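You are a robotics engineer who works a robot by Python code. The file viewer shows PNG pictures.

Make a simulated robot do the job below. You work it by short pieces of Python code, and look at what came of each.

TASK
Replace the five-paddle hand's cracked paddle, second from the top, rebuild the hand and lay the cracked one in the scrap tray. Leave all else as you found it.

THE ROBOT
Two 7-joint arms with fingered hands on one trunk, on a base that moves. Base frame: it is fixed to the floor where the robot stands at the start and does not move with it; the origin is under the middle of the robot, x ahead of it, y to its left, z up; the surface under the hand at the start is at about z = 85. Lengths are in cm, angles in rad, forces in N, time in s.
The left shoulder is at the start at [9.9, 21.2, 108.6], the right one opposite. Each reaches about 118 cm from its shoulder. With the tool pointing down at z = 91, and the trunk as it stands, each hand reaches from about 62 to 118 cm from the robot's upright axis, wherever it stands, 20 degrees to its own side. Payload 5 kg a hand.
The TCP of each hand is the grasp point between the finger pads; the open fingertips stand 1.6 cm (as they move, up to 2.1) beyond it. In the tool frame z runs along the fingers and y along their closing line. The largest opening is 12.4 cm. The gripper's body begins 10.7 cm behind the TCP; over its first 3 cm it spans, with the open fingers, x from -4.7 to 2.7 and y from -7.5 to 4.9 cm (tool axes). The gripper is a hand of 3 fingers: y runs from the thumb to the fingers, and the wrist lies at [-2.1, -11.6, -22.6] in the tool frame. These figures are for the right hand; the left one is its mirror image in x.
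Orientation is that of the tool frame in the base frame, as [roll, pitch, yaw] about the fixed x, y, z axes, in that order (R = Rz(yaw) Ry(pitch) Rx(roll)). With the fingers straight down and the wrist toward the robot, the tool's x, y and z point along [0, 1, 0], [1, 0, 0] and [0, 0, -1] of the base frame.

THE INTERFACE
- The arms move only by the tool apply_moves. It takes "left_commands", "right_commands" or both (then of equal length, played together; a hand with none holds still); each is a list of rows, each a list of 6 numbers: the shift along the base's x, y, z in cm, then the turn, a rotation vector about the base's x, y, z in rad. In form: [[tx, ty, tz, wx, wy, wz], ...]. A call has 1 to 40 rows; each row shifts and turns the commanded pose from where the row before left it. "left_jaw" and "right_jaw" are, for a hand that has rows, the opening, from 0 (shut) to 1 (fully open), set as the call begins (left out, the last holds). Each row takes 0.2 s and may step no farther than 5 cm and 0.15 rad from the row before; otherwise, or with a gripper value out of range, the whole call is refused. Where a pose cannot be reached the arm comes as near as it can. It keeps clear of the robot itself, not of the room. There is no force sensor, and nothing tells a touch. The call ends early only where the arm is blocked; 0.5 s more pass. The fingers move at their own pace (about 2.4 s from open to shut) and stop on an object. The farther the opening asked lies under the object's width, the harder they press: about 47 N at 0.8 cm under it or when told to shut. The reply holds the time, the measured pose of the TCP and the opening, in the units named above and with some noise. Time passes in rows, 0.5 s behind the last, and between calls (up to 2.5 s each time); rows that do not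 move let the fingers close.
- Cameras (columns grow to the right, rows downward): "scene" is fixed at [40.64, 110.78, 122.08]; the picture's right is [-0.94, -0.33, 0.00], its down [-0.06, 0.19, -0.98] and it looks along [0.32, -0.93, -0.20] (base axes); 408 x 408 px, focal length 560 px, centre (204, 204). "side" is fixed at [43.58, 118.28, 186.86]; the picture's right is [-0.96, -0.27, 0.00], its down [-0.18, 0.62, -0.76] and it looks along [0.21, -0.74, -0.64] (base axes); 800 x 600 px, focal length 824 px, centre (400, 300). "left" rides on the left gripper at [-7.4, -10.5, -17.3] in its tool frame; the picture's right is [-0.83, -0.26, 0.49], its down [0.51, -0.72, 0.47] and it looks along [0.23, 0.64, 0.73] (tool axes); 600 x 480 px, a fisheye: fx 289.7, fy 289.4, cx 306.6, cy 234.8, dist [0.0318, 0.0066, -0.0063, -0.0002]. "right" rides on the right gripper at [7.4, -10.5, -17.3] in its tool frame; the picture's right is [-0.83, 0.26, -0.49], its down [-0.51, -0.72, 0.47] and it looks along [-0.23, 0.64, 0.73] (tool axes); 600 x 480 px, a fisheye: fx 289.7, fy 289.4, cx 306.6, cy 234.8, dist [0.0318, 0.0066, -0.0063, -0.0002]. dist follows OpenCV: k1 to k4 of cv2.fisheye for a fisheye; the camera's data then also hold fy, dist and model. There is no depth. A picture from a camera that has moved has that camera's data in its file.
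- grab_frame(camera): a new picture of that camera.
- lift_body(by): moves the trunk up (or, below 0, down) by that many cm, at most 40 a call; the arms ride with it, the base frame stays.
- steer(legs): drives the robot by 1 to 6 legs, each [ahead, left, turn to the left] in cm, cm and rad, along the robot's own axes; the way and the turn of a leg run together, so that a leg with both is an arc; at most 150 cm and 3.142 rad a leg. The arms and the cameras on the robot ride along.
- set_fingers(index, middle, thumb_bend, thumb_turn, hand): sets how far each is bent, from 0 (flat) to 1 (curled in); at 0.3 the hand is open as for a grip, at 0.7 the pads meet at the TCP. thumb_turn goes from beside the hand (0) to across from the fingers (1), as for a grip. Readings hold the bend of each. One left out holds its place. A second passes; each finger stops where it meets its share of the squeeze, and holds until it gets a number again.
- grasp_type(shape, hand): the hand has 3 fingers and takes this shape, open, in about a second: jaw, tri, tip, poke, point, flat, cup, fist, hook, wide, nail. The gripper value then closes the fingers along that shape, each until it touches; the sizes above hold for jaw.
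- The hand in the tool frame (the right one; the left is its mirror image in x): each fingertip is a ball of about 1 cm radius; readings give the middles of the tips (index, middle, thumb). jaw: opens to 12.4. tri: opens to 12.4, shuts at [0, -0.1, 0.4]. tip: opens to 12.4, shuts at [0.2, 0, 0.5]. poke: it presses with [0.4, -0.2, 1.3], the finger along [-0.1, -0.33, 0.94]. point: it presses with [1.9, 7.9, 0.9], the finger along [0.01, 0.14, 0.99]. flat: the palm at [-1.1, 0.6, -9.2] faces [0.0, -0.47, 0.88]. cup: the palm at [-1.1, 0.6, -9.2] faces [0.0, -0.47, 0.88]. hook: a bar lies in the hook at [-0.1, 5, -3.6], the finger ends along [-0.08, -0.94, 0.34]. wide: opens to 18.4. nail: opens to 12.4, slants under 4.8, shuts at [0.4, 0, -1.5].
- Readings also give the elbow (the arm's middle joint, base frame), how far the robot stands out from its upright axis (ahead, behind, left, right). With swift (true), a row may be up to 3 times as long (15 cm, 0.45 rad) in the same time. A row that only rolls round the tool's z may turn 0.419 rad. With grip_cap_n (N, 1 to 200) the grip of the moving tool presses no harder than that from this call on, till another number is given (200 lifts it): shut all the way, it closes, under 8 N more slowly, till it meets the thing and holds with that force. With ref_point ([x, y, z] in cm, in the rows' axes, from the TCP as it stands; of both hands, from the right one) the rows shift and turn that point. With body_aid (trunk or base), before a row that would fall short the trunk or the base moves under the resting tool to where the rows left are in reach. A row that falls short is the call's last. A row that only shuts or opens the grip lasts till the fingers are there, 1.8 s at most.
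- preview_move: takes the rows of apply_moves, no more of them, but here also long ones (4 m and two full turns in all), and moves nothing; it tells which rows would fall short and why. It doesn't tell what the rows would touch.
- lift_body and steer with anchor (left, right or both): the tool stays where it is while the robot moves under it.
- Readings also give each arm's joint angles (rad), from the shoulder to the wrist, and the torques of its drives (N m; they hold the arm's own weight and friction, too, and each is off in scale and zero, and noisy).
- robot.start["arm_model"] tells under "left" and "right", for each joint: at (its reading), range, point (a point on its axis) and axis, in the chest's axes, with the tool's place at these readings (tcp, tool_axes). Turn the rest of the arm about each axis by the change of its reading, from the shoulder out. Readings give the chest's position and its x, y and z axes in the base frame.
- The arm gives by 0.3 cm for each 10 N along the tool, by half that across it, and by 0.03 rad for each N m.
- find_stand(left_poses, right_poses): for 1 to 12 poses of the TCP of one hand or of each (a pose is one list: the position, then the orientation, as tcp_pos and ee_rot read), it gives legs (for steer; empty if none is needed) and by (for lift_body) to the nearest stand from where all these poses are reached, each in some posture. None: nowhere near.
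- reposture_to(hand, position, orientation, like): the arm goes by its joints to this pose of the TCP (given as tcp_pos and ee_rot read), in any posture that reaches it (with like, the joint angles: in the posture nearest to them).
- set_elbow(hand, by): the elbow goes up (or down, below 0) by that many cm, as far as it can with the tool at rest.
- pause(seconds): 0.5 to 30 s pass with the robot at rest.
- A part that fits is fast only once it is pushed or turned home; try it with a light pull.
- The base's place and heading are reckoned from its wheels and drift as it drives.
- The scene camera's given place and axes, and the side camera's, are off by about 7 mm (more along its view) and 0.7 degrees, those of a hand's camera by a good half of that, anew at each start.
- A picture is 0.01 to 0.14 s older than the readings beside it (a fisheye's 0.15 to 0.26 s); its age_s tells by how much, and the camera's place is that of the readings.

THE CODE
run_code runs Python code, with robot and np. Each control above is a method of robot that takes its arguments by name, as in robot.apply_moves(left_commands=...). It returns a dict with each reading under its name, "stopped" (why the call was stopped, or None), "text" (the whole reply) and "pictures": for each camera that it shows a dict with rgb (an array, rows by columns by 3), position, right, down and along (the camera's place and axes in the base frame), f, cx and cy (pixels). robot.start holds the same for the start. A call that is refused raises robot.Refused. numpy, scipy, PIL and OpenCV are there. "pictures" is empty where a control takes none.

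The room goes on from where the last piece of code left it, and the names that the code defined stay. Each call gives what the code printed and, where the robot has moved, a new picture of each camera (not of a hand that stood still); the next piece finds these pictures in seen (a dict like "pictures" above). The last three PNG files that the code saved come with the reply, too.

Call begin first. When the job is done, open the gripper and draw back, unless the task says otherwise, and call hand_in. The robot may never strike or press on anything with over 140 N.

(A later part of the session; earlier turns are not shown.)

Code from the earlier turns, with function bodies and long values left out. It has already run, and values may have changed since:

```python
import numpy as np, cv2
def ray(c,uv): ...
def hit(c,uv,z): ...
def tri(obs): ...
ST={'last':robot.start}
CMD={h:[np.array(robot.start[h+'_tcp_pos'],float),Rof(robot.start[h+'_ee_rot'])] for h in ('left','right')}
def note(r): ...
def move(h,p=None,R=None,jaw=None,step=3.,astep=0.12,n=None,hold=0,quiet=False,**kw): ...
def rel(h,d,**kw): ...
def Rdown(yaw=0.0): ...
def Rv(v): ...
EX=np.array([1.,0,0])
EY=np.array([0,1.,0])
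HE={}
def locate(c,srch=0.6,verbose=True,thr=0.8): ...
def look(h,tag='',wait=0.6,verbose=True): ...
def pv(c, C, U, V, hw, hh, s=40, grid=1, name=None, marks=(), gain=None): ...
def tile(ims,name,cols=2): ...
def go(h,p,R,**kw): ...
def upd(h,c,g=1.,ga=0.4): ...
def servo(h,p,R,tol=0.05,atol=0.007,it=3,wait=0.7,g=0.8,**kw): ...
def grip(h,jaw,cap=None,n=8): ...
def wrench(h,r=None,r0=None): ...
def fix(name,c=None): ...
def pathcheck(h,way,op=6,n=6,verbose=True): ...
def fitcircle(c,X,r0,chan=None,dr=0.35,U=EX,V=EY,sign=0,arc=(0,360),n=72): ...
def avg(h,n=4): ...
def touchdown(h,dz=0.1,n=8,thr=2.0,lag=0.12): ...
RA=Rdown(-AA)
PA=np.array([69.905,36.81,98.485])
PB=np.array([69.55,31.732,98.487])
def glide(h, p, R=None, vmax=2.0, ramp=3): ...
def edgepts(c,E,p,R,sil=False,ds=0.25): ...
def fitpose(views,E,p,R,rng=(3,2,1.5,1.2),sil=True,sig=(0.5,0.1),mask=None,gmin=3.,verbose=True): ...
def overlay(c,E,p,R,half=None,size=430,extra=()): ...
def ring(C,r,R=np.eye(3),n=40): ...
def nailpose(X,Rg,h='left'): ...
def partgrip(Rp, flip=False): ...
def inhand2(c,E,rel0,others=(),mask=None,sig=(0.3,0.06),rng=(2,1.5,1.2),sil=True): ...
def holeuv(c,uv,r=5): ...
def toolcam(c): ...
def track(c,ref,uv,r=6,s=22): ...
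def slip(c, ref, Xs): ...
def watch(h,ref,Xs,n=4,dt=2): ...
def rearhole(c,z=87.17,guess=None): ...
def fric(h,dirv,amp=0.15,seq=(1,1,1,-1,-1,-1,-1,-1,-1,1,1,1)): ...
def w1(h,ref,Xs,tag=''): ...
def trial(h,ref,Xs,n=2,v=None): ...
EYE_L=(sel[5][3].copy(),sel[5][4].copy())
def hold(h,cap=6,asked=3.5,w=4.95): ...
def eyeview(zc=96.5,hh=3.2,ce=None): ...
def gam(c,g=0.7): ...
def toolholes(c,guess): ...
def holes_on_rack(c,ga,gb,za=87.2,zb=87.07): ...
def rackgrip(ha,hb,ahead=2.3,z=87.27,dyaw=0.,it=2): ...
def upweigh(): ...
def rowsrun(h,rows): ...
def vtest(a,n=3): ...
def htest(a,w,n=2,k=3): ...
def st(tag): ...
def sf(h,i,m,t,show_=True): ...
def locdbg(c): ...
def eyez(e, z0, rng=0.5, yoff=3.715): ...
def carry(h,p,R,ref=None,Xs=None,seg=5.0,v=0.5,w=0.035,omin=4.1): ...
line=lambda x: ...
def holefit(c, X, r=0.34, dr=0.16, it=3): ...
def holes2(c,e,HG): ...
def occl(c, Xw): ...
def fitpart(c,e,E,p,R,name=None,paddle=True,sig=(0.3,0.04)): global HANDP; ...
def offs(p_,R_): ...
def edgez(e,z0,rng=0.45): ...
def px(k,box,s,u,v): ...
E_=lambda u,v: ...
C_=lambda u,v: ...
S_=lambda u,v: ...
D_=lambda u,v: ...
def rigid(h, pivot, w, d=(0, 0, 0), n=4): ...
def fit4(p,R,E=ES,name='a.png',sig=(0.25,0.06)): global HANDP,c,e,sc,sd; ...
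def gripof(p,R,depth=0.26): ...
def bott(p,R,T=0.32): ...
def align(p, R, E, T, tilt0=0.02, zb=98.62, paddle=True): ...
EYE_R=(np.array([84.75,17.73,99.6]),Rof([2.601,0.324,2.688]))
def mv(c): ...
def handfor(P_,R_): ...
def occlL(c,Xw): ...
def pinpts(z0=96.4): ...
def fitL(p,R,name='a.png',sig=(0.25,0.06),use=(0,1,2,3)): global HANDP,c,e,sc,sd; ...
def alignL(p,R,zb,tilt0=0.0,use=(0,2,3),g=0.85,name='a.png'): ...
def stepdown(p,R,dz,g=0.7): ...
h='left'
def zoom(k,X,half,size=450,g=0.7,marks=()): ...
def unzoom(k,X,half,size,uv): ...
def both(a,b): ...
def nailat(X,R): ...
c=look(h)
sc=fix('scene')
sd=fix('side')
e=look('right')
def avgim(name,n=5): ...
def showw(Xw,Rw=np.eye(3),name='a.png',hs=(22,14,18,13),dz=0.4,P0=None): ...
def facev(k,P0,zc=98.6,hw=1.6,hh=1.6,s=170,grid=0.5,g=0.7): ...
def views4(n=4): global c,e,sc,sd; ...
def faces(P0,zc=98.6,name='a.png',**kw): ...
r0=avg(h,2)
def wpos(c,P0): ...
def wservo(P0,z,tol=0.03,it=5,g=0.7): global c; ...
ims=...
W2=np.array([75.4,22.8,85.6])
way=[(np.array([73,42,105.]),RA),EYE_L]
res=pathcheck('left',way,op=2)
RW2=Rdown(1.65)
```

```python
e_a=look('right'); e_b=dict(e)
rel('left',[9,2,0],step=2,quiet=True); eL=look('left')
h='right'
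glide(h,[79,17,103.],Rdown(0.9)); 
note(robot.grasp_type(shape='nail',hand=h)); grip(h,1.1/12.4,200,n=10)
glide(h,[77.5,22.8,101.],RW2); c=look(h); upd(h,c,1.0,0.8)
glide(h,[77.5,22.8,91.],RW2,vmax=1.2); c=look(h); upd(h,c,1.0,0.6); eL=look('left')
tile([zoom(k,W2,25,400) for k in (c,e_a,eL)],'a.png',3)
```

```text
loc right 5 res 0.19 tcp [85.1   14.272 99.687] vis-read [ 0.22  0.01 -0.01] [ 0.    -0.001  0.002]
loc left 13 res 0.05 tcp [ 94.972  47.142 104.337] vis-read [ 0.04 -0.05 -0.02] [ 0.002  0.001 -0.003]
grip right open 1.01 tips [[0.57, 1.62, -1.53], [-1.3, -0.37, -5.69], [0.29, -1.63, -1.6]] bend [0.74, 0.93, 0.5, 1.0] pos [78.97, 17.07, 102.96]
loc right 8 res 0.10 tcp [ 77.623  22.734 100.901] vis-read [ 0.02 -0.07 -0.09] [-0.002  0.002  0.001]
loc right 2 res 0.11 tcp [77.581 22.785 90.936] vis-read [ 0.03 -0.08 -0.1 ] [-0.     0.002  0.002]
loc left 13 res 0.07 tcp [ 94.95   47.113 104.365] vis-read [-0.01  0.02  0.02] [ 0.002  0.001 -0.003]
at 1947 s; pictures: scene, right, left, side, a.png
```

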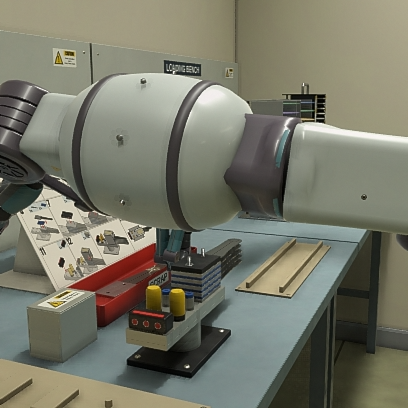

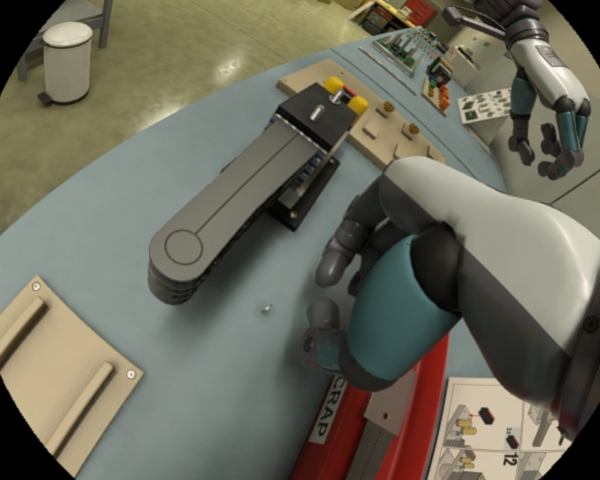

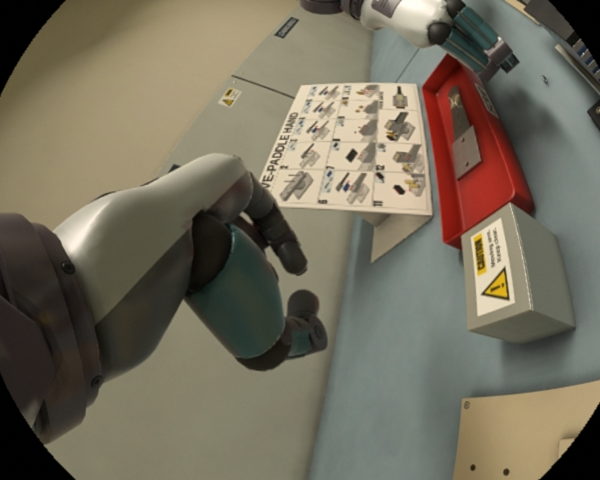

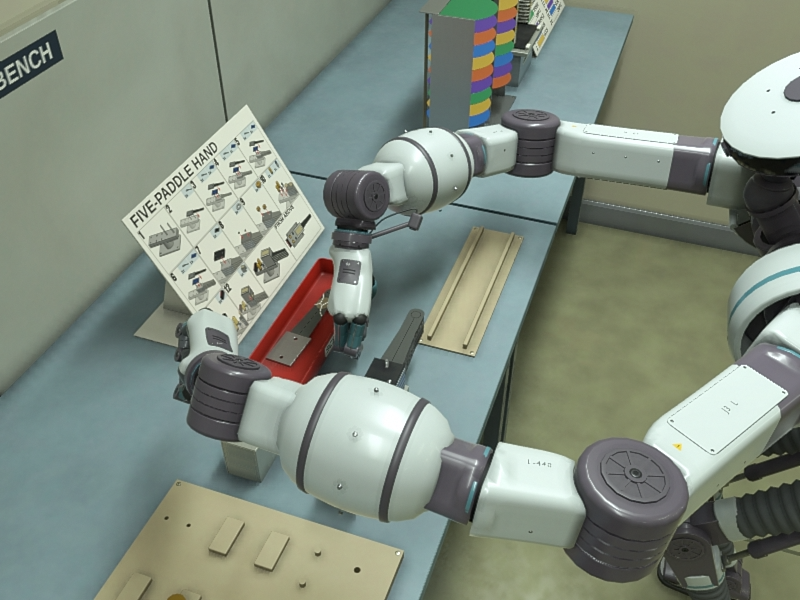

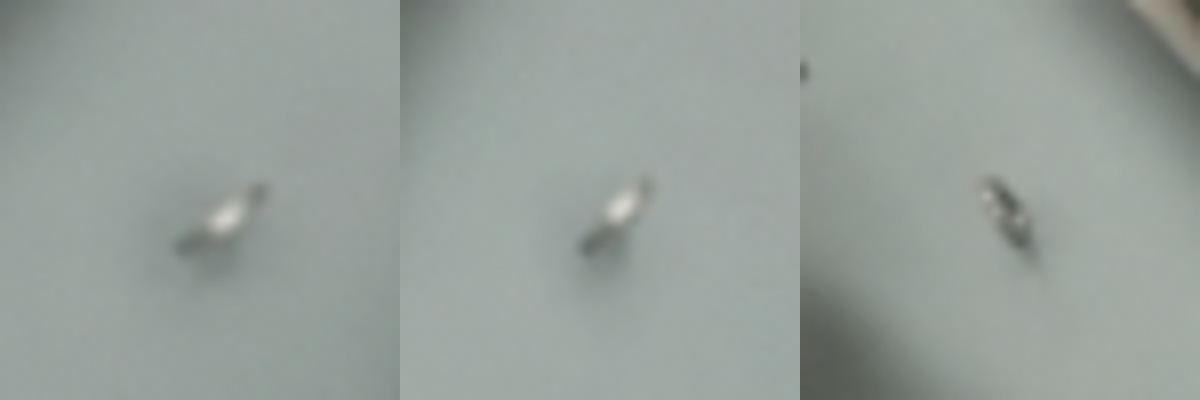

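```python
Xc,er=tri([(c,unzoom(c,W2,25,400,(221,218))),(e_a,unzoom(e_a,W2,25,400,(217,216))),(eL,unzoom(eL,W2,25,400,(208,214)))]); print(Xc,er)
a=hit(c,unzoom(c,W2,25,400,(178,248)),85.6); b=hit(c,unzoom(c,W2,25,400,(265,188)),85.6); u=(b-a)/np.linalg.norm(b-a); print(a,b,u)
nn=np.array([u[1],-u[0],0]); IB=np.array([0.57,1.62,-1.53])
st_=np.array([Xc[0],Xc[1],86.8])-1.4*nn-RW2@IB; print(st_)
go(h,st_+[0.5,0,2.5],RW2,step=0.8,quiet=True); c=look(h); upd(h,c,1.0,0.5); r0=avg(h,2)
go(h,st_+[0,0,1.0],RW2,step=0.5,quiet=True); c=look(h); upd(h,c,1.0,0.3)
go(h,st_,RW2,step=0.3,quiet=True); c=look(h); eL=look('left',verbose=False); print(np.round(wrench(h,ST['last'],r0),1))
ims=[zoom(c,Xc,40,450),zoom(eL,Xc,25,450)]
rel(h,1.2*nn,step=0.12,quiet=True); c=look(h); eL=look('left',verbose=False); print(np.round(wrench(h,ST['last'],r0),1))
tile(ims+[zoom(c,Xc,40,450),zoom(eL,Xc,25,450)],'a.png')
```

```text
[75.596 22.837 85.509] [array([ 0. , -0.3]), array([-0.6, -0. ]), array([-0.4,  0.2])]
[75.316 22.209 85.6  ] [75.866 23.354 85.6  ] [0.433 0.901 0.   ]
[75.031 21.874 85.27 ]
loc right 1 res 0.01 tcp [75.495 21.913 87.86 ] vis-read [0.01 0.02 0.01] [-0. -0.  0.]
loc right 1 res 0.02 tcp [75.019 21.893 86.261] vis-read [ 0.06 -0.02  0.05] [-0. -0.  0.]
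loc right 1 res 0.02 tcp [74.975 21.887 85.356] vis-read [ 0.01 -0.06 -0.01] [ 0.  0. -0.]
[-1.9 -0.3 -0.7  0.2 -0.4 -0.2]
loc right 1 res 0.03 tcp [76.08  21.328 85.348] vis-read [ 0.08 -0.08  0.05] [-0. -0. -0.]
[-0.6 -0.1 -0.2 -0.1 -0.2 -0.1]
at 1958 s; pictures: scene, right, side, a.png
```

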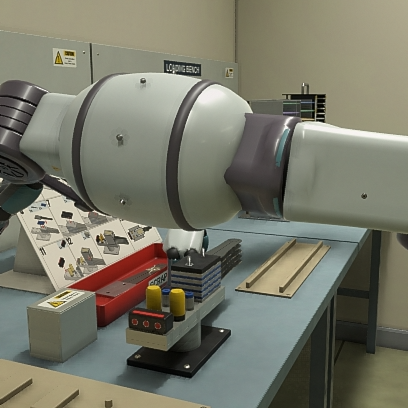

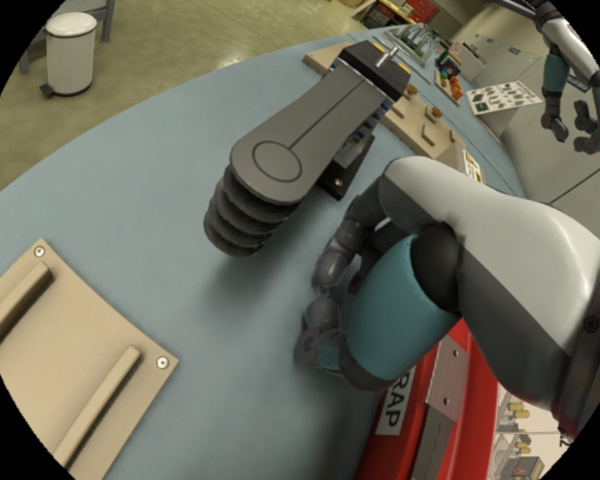

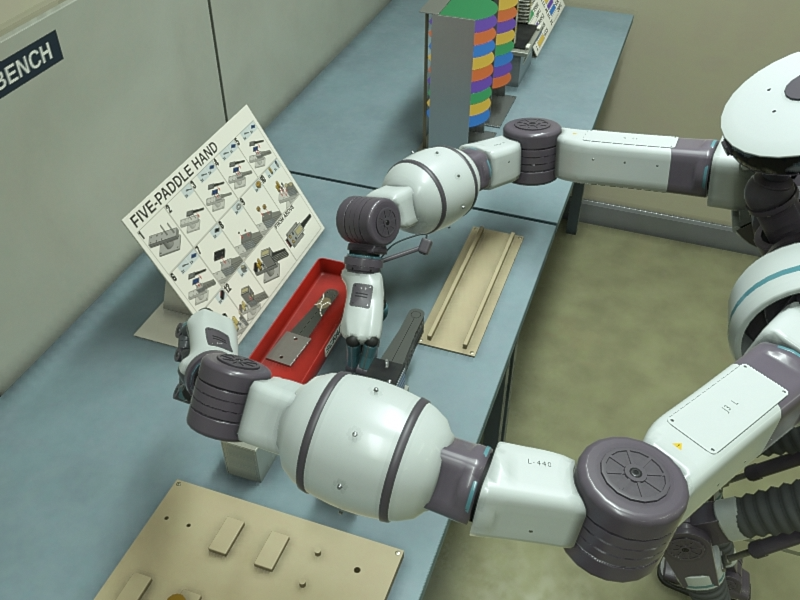

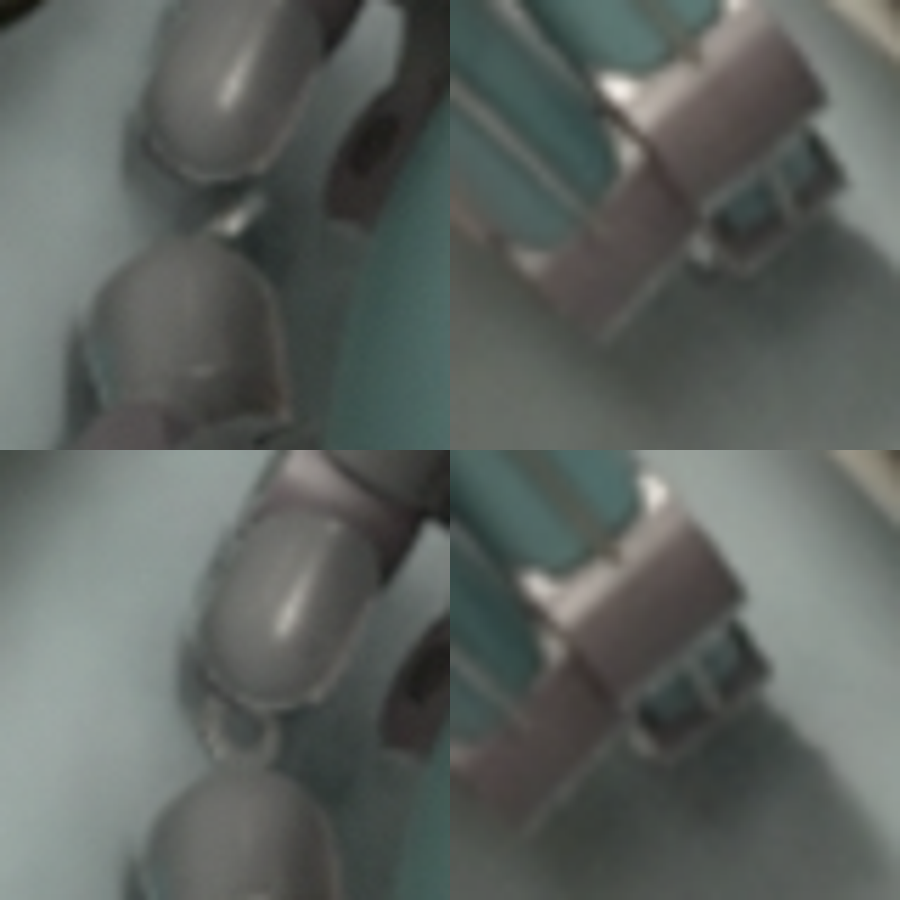

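```python
rel(h,[0.8,1.2,5],step=0.8,quiet=True); c=look(h); eL=look('left')
W2=np.array([76.15,22.55,85.12])
tile([pv(k,W2,EX,EY,1.6,1.6,s=150,grid=0.5,gain=0.7) for k in (c,eL)],'a.png')
for k in (c,eL): print(fitcircle(k,W2,0.58,dr=0.22))
```

```text
loc right 2 res 0.92 tcp [76.787 22.627 90.211] vis-read [0.04 0.01 0.02] [-0.    -0.     0.001]
loc left 13 res 0.07 tcp [ 94.953  47.108 104.36 ] vis-read [-0.02  0.02  0.02] [ 0.001  0.001 -0.003]
(array([76.063, 22.491, 85.12 ]), np.float64(0.4650718917215978), np.float64(0.023009611486227793))
(array([76.167, 22.707, 85.12 ]), np.float64(0.4971150691895779), np.float64(0.031895649497918205))
at 1961 s; pictures: scene, right, side, a.png
```

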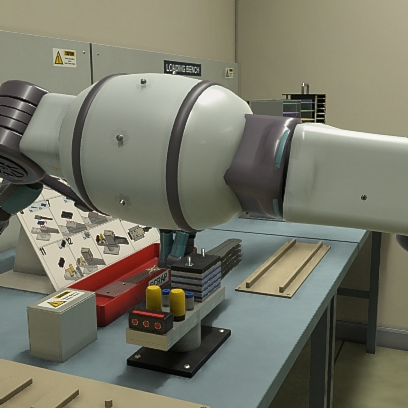

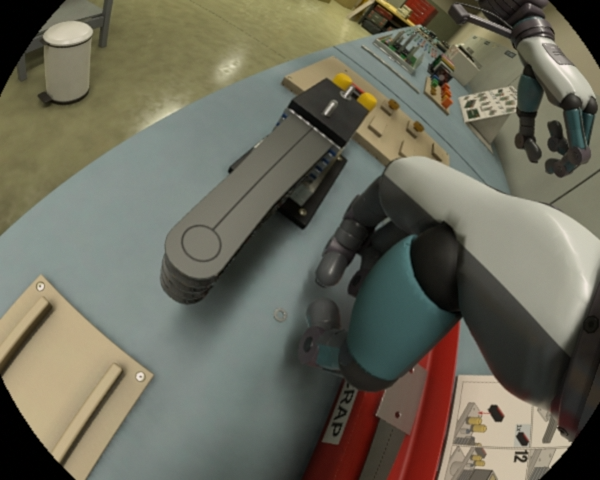

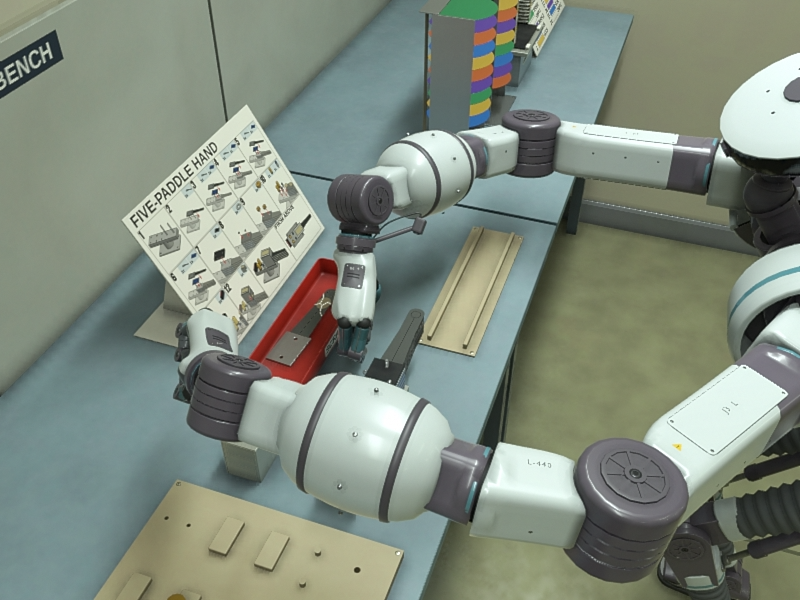

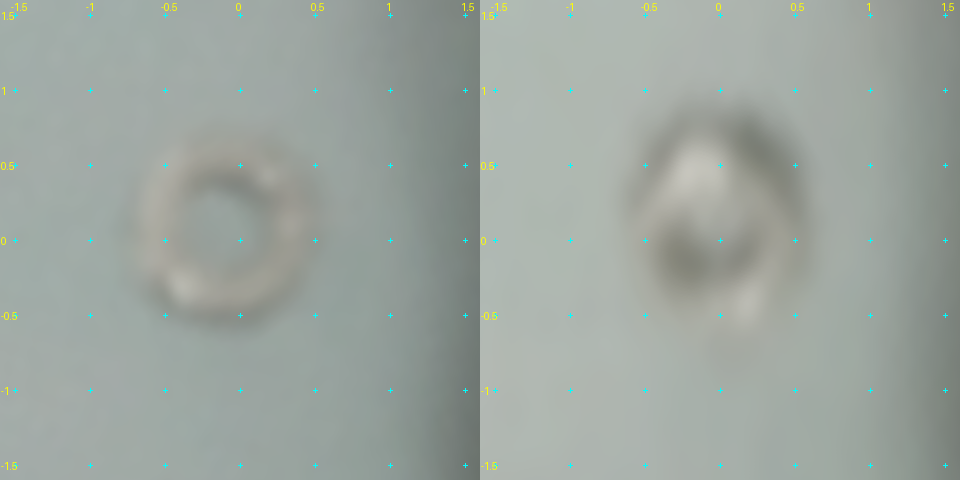

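```python
NMR=np.array([0.38,-0.02,-0.42]); W2=np.array([76.07,22.65,85.0]); upd(h,c,1.0,0.5)
grip(h,1.5/12.4,200,n=4)
c=servo(h,W2+[0,0,1.0]-RW2@NMR,RW2,step=0.7,tol=0.06,it=2)
I1=pv(c,W2+[0,0,.12],EX,EY,1.6,1.6,s=150,grid=0.5,gain=0.6)
upd(h,c,0.8,0.3); go(h,W2+[0,0,0.4]-RW2@NMR,RW2,quiet=True)
c=touchdown(h,dz=0.1,n=8,thr=1.8,lag=0.09)
print(np.round(c['vp']+c['vR']@NMR,2),ST['last']['right_fingertips'])
tile([I1,pv(c,W2+[0,0,.12],EX,EY,1.6,1.6,s=150,grid=0.5,gain=0.6)],'a.png')
```

```text
grip right open 1.35 tips [[0.49, 1.72, -1.41], [-1.3, -0.37, -5.69], [0.19, -1.75, -1.64]] bend [0.73, 0.93, 0.5, 1.0] pos [76.75, 22.61, 90.19]
 servo right n 1 err [ 0.1   -0.17   0.102] [-0.003 -0.    -0.001] read-vis [0.   0.06 0.02]
 servo right n 1 err [-0.038 -0.003  0.077] [-0.003 -0.    -0.   ] read-vis [-0.07  0.02 -0.06]
 servo right n 1 err [-0.037 -0.007  0.077] [-0.003 -0.    -0.   ] read-vis [-0.07  0.03 -0.06]
  down [76.45 22.72 84.8 ] lag -0.05 [1.3 1.  0.5]
  down [76.43 22.71 84.69] lag -0.06 [1.5 1.2 0. ]
  down [76.41 22.71 84.63] lag -0.02 [-1.3 -0.6 -0.6]
  down [76.4  22.7  84.58] lag 0.03 [ 0.1  0.1 -1. ]
  down [76.43 22.72 84.49] lag 0.04 [-0.5  0.1 -3.5]
  down [76.42 22.7  84.51] lag 0.16 [ 0.4  0.6 -4. ]
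[76.05 22.65 84.93] [[0.45, 1.79, -1.52], [-1.3, -0.37, -5.69], [0.19, -1.75, -1.64]]
at 1974 s; pictures: scene, right, side, a.png
```

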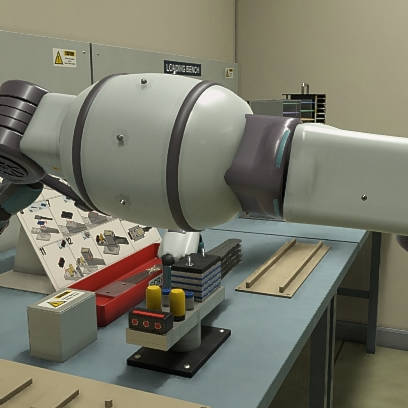

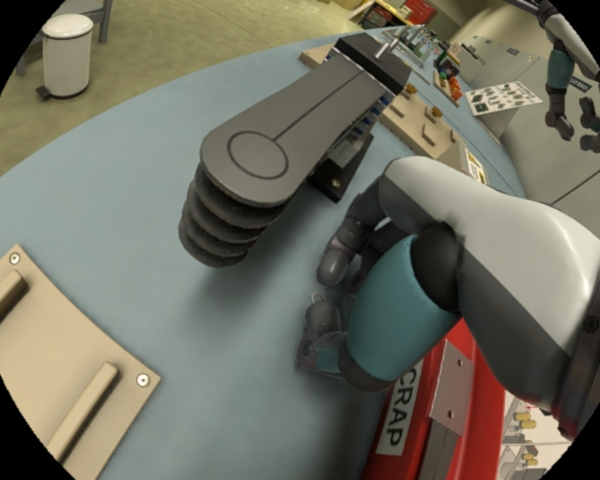

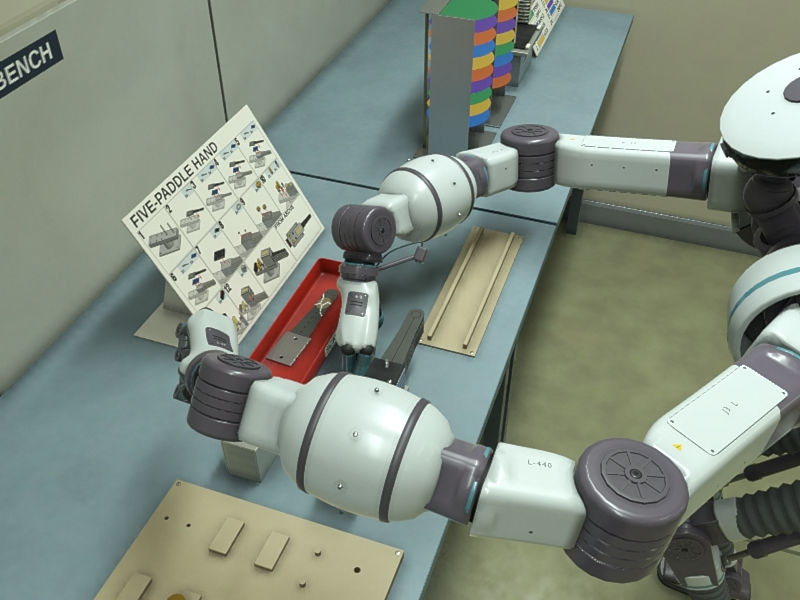

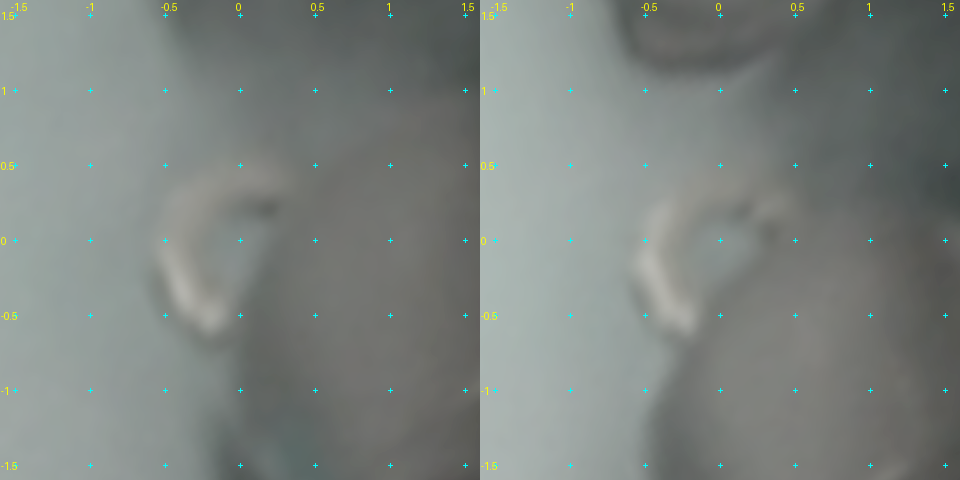

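```python
r=note(robot.apply_moves(right_commands=[[0]*6]*6,right_jaw=0.0,grip_cap_n=5)); print(r['right_opening'],r['right_fingertips'])
c=look(h); ims=[zoom(c,c['vp']+[0,0,1],35,450,0.55)]
rel(h,[0,0,1.6],n=3,quiet=True); c=look(h); print(ST['last']['right_opening'],ST['last']['right_fingertips']); eL=look('left',verbose=False)
tile(ims+[zoom(c,c['vp']+[0,0,.5],35,450,0.55),zoom(eL,c['vp'],25,450)],'a.png',3)
```

```text
0.47 [[0.6, 1.24, -1.49], [-1.36, -0.44, -6.73], [0.37, -1.27, -1.61]]
loc right 1 res 0.04 tcp [76.385 22.77  84.502] vis-read [ 0.09 -0.12  0.05] [-0. -0. -0.]
loc right 1 res 0.05 tcp [76.48  22.687 85.846] vis-read [ 0.12 -0.12  0.08] [-0. -0. -0.]
0.34 [[0.59, 1.23, -1.44], [-1.34, -0.4, -6.5], [0.37, -1.27, -1.61]]
at 1979 s; pictures: scene, right, side, a.png
```

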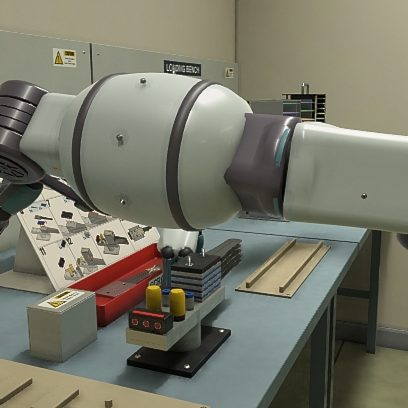

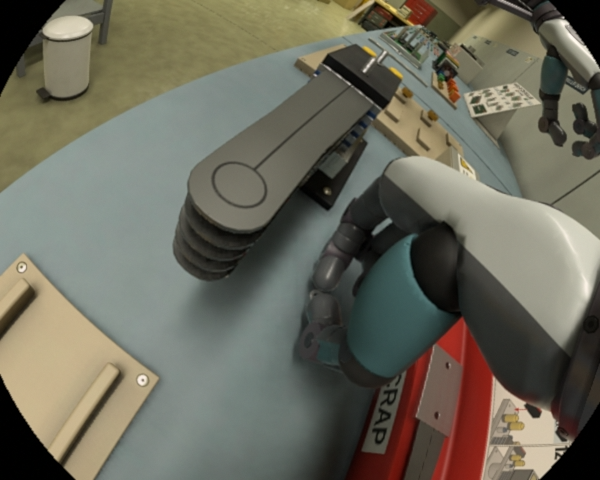

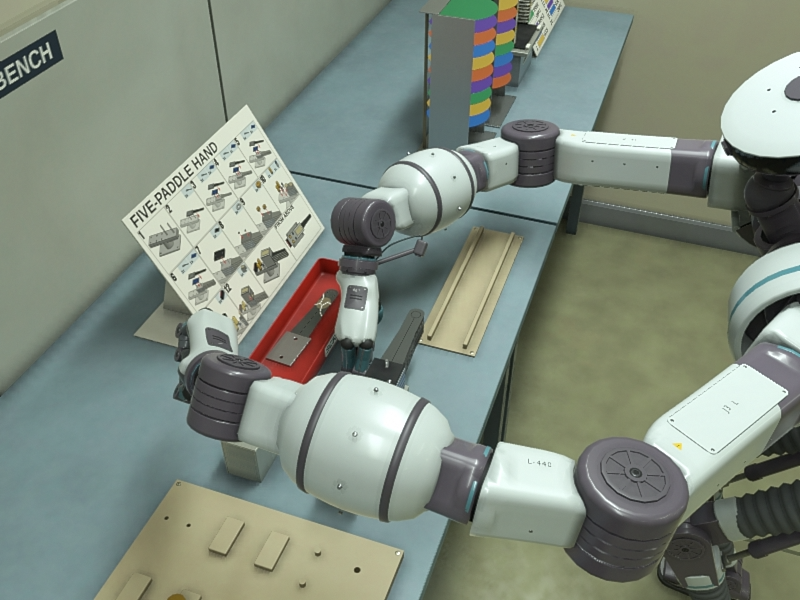

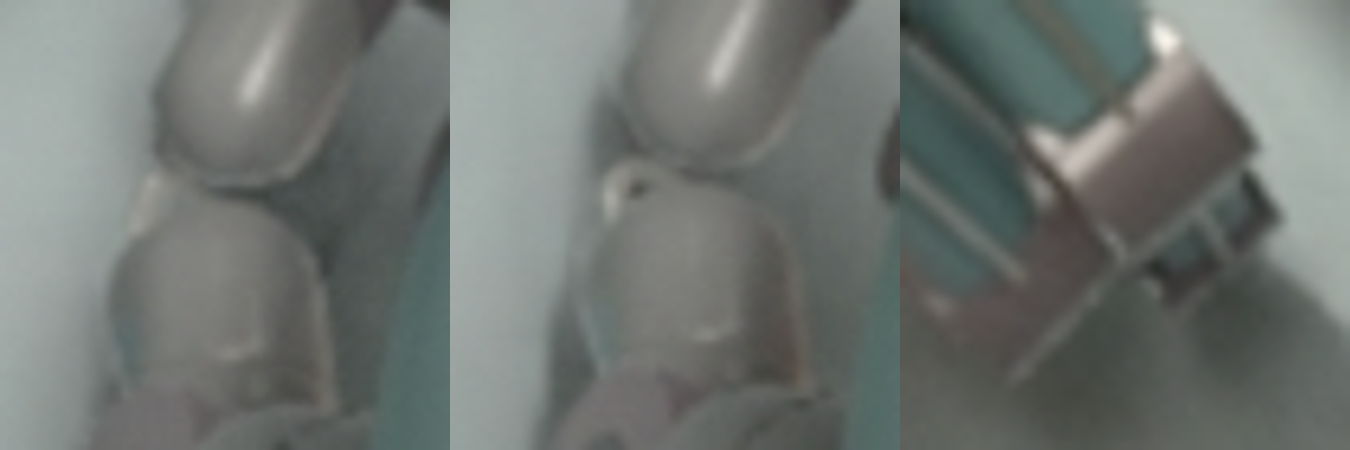

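```python
upd(h,c,1.0,0.5)
rel(h,[0.6,0,16],step=0.75,quiet=True); c=look(h); upd(h,c,1.0,0.5); print(ST['last']['right_opening'])
WTR=np.array([0.6,-0.1,-0.49])
way=[(np.array([73.5,27,102.3]),Rdown(0.8)),(np.array([PB[0],PB[1],100.6])-RA@WTR,RA)]
res=pathcheck(h,way,op=1)
assert res[:,1].min()>2 and res[:,2].max()<0.05
for p1,R1_ in way: carry(h,p1,R1_,v=0.8,w=0.06,seg=12,omin=0.15)
c=look(h); upd(h,c,1.0,0.6)
tgt=np.array([70.8,47.5,105.0])-EYE_L[1]@HE['left'][0]
res=pathcheck('left',[(tgt,EYE_L[1])],op=2,n=8)
if res[0,1]>2 and res[0,0]>0.5 and res[0,2]<0.05:
    glide('left',tgt,EYE_L[1],vmax=1.2); eL=look('left'); print(eL['position'])
```

```text
loc right 9 res 0.19 tcp [ 77.206  22.834 101.829] vis-read [ 0.08  0.02 -0.02] [0.    0.003 0.001]
0.34
  leg box 2.5 other 16.8 ik 0.00 [ 2.54  0.16 -1.66  1.55  1.52 -1.02  0.69]
  leg box 0.2 other 11.8 ik 0.00 [ 2.68 -0.09 -1.78  1.53  1.41 -1.41  1.71]
  carry 1987.8 [73.3, 27.02, 102.28] 0.34 
  carry 1991.2 [69.43, 31.2, 100.21] 0.33 
loc right 12 res 0.05 tcp [ 69.374  31.252 100.173] vis-read [-0.09  0.01 -0.02] [ 0.003  0.001 -0.   ]
  leg box 3.9 other 6.9 ik 0.00 [-0.69  1.98  1.33  1.5   2.48 -0.6  -1.54]
loc left 13 res 0.08 tcp [90.161 38.413 99.527] vis-read [ 0.12  0.03 -0.  ] [ 0.002 -0.001 -0.001]
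[ 70.752  47.586 104.742]
at 1995 s; pictures: scene, right, left, side
```

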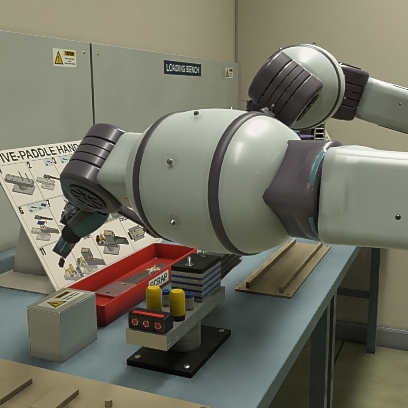

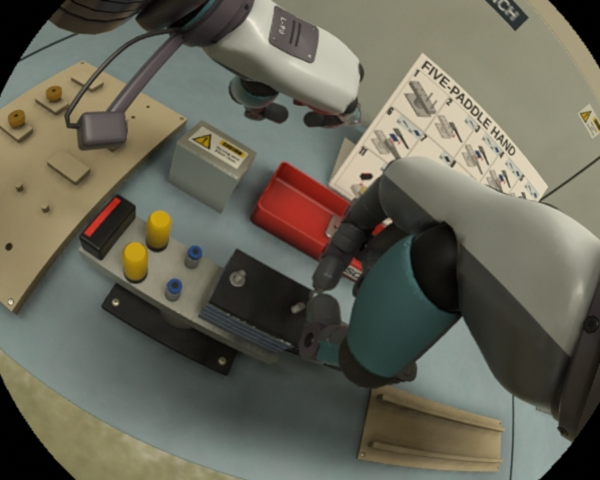

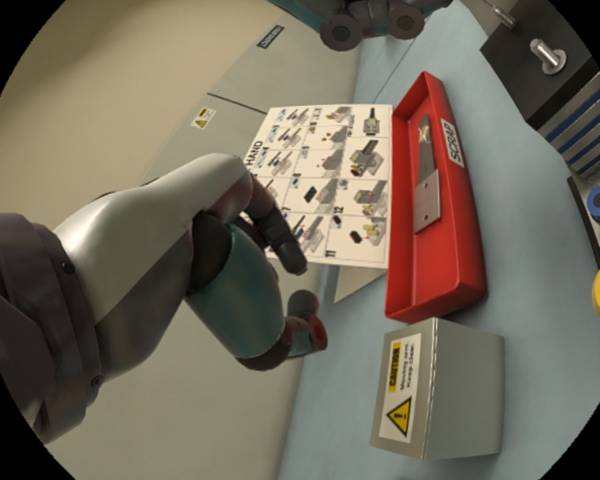

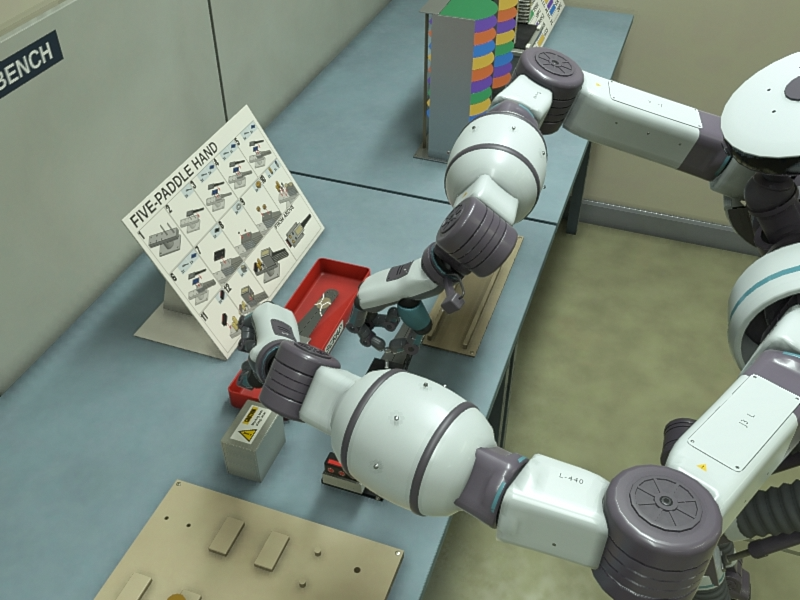

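```python
upd('left',eL,1.0,0.5)
a=ray(eL,(470,105)); b=np.array([PB[0],PB[1],98.6])-eL['position']; b/=np.linalg.norm(b); w=np.cross(a,b); w*=np.arcsin(np.linalg.norm(w))/np.linalg.norm(w)
Rn=Rv(w)@eL['vR']; tgt=np.array([70.8,47.5,105.0])-Rn@HE['left'][0]; print(w,tgt)
res=pathcheck('left',[(tgt,Rn)],op=2,n=8)
if res[0,1]>2 and res[0,0]>0.5 and res[0,2]<0.05:
    glide('left',tgt,Rn,vmax=1.2); eL=look('left'); print(eL['position'])
def viewsR(n=4):
    global c,e,sd
    c=look('right',verbose=False); c=dict(c,rgb=avgim('right',n)); c.pop('g',None); c=locate(c,verbose=False)
    e=dict(eL,rgb=avgim('left',n)); e.pop('g',None); sd=fix('side'); sd['rgb']=avgim('side',n)
    print('hand',np.round(c['vp'],3),'open',ST['last']['right_opening'],'F',np.round(wrench('right',ST['last'],r0)[:3],1))
go(h,np.array([PB[0],PB[1],99.4])-RA@WTR,RA,step=0.4,quiet=True); r0=avg(h,2); viewsR()
ims=[]
for k in (e,c,sd):
    I,U,v=facev(k,PB); ims.append(I); d=np.array([PB[0],PB[1],98.6])-k['position']; print(k['h'],np.round(U,2),np.round(v,2),'slope',round(-d[2]/np.hypot(d[0],d[1]),3))
Xw=c['vp']+c['vR']@WTR; ims.append(zoom(c,Xw-[0,0,.4],22,544,0.7,[(np.vstack([ring(Xw,0.6,n=16),ring(Xw,0.31,n=10)]),(0,255,0))]+[(q,(255,0,0)) for q in pinpts(97.0)]))
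tile(ims,'a.png'); print(Xw-[PB[0],PB[1],0])
```

```text
[-0.134  0.116 -0.272] [86.295 32.798 99.36 ]
  leg box 3.8 other 4.5 ik 0.00 [-0.8   2.02  1.45  1.44  2.73 -0.87 -1.7 ]
loc left 8 res 0.17 tcp [86.462 32.835 99.334] vis-read [ 0.13 -0.    0.04] [ 0.001 -0.    -0.002]
[ 70.964  47.582 104.849]
hand [69.627 31.099 98.855] open 0.33 F [1.  1.7 0. ]
left [-1.    0.09  0.  ] [-0.09 -1.    0.  ] slope 0.393
right [-0.64 -0.77  0.  ] [ 0.77 -0.64  0.  ] slope 1.419
side [-0.96 -0.29  0.  ] [ 0.29 -0.96  0.  ] slope 0.978
[ 0.016 -0.028 99.345]
at 2001 s; pictures: scene, right, left, side, a.png
```

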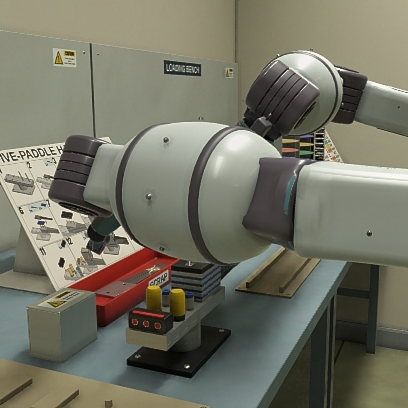

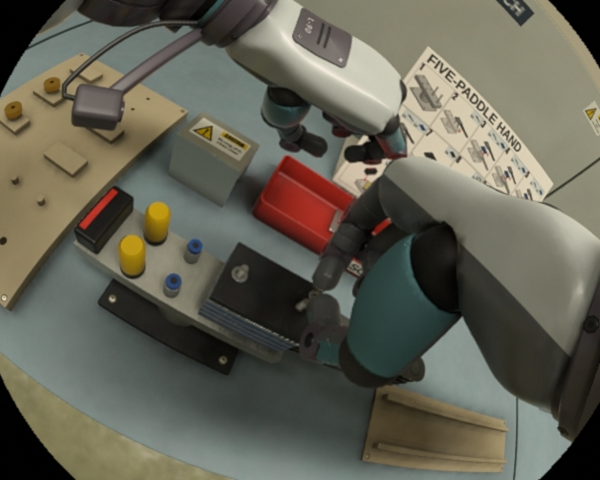

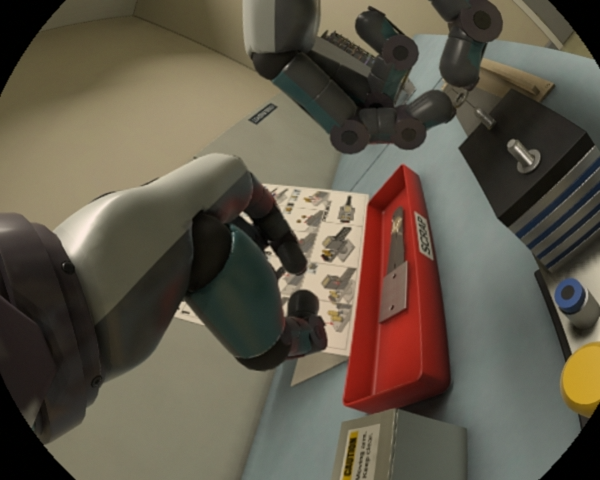

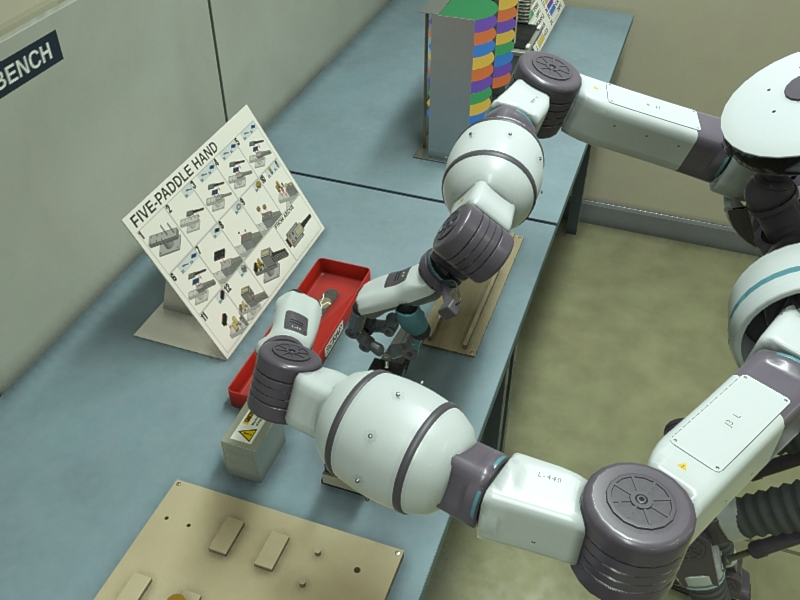

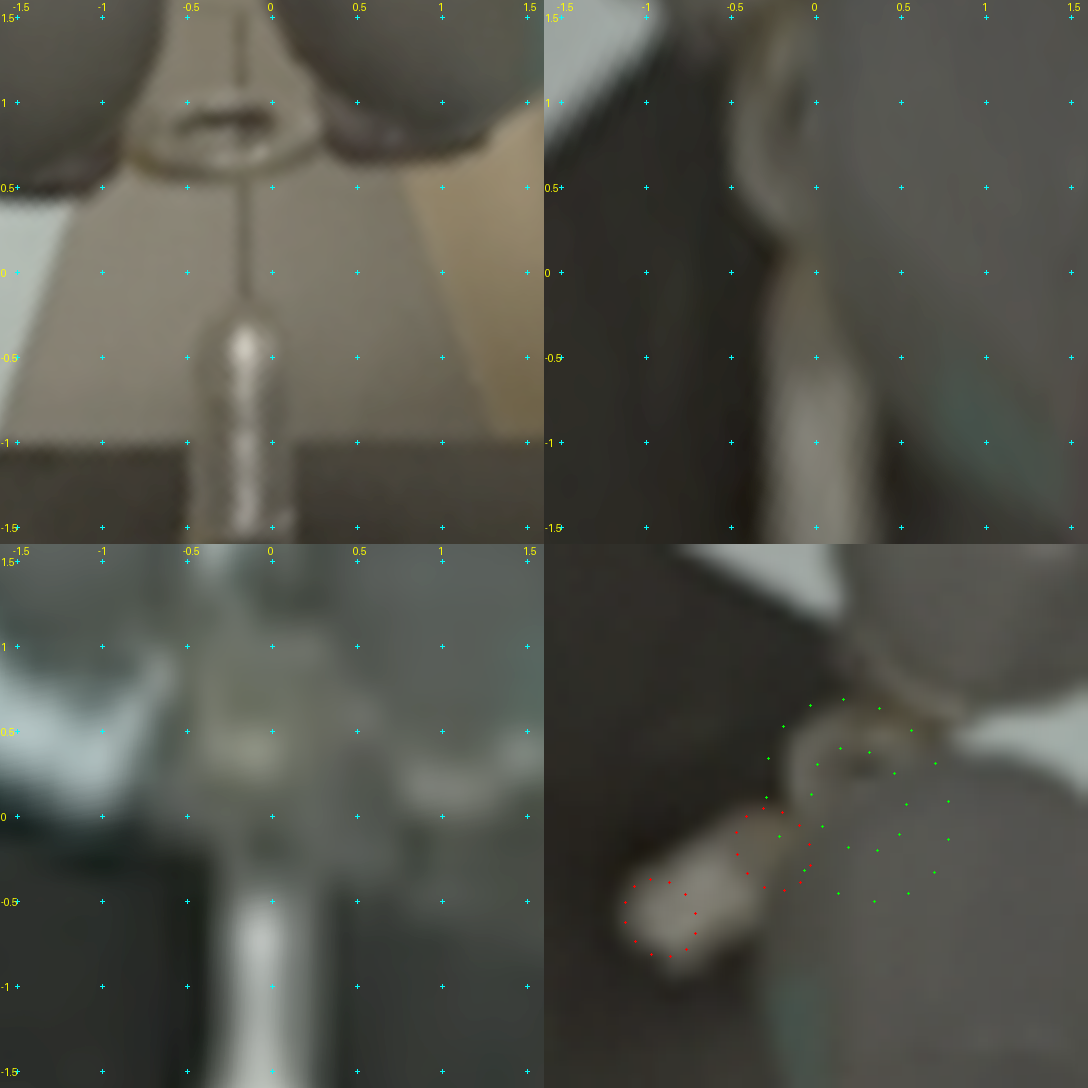

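```python
Xw=np.array([PB[0]+0.105,PB[1]-0.165,99.40]); WT=c['vR'].T@(Xw-c['vp']); print(WT)
upd(h,c,1.0,0.5)
rigid(h,Xw,np.array([0,-0.06,0]),[-0.105,0.165,-0.55],n=4)
def wservo(P0,z,tol=0.03,it=5,g=0.7):
    global c
    for k in range(it):
        c=look(h,wait=0.5,verbose=False); d=wpos(c,P0)-[0,0,z]; print('   w',np.round(d,3))
        if np.abs(d[:2]).max()<tol and abs(d[2])<0.05: break
        if k<it-1: rel(h,-g*d,quiet=True)
    return d
wservo(PB,98.72); viewsR(); print(np.round(wpos(c,PB),3))
tile([facev(k,PB,hw=1.3,hh=1.2,s=210)[0] for k in (e,c)],'a.png')
```

```text
[ 0.47  -0.002 -0.545]
   w [-0.019  0.002  0.098]
   w [-0.04  -0.01   0.043]
   w [0.052 0.044 0.031]
   w [0.052 0.035 0.037]
   w [-0.014  0.014 -0.079]
hand [69.544 31.287 98.091] open 0.33 F [ 0.7  0.7 -0.6]
[-0.013  0.023 98.637]
at 2007 s; pictures: scene, right, side, a.png
```

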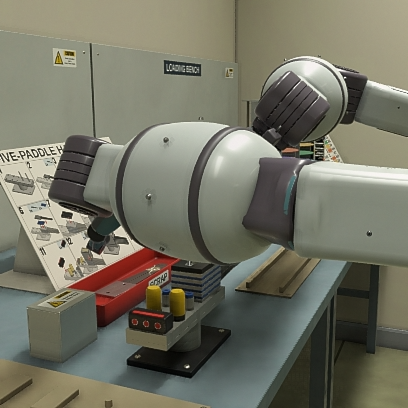

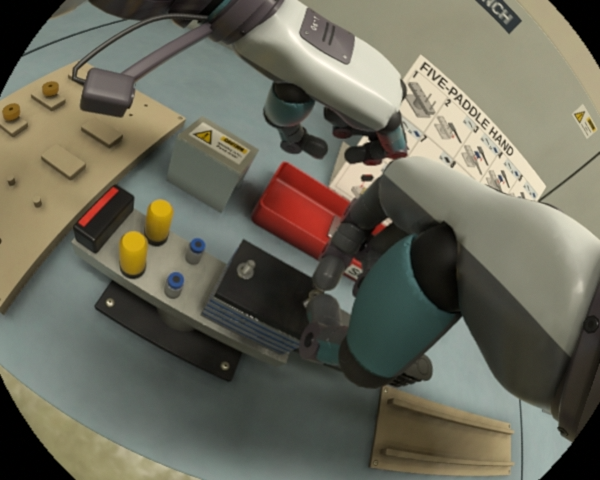

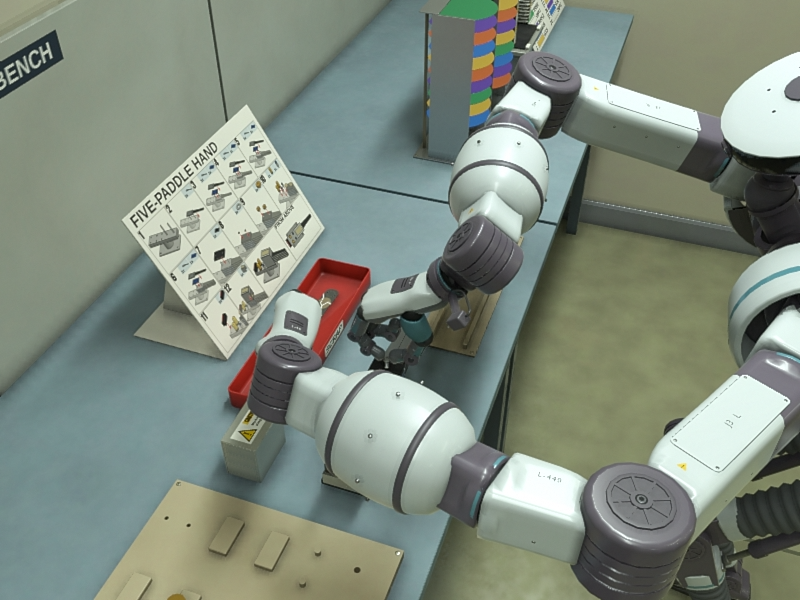

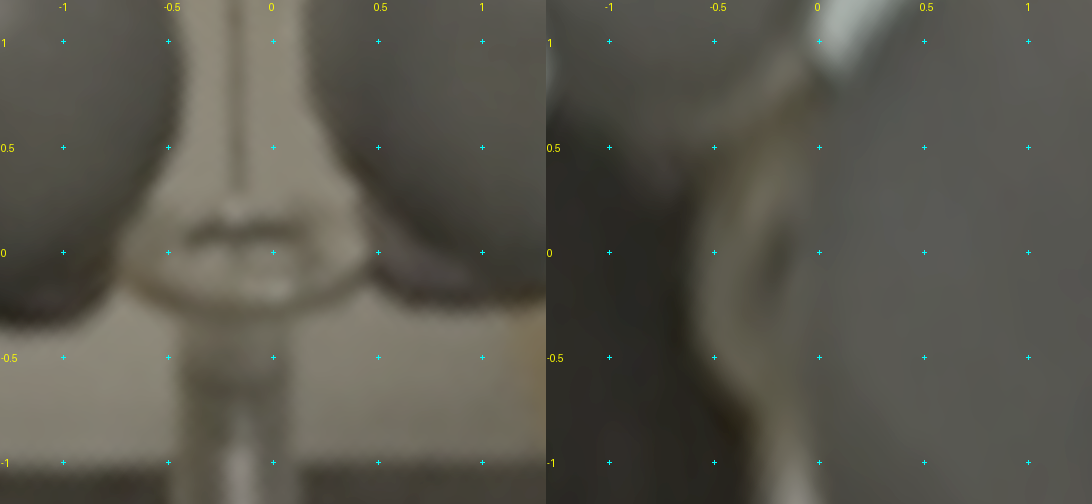

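```python
WT=WT+c['vR'].T@np.array([-0.02,0.035,0])
wservo(PB,98.58,it=3)
ims=[]
for k in range(3):
    d=wpos(c,PB); rel(h,[-0.6*d[0],-0.6*d[1],-0.1],quiet=True); viewsR(3); print(np.round(wpos(c,PB),3))
    ims+=[facev(k_,PB,98.4,hw=1.1,hh=0.9,s=200)[0] for k_ in (e,c)]
    if wrench(h,ST['last'],r0)[2]<-3.5: break
tile(ims,'a.png',2)
```

```text
w [-0.04   0.058  0.061]
   w [ 0.004 -0.044  0.039]
   w [-0.009 -0.046  0.052]
hand [69.546 31.187 98.048] open 0.33 F [0.3 0.3 0. ]
[-0.031 -0.043 98.594]
hand [69.595 31.24  97.927] open 0.33 F [ 0.4 -0.6 -1. ]
[ 0.018  0.011 98.473]
hand [69.588 31.245 97.814] open 0.33 F [ 0.9  1.3 -0. ]
[ 0.011  0.016 98.361]
at 2012 s; pictures: scene, right, side, a.png
```

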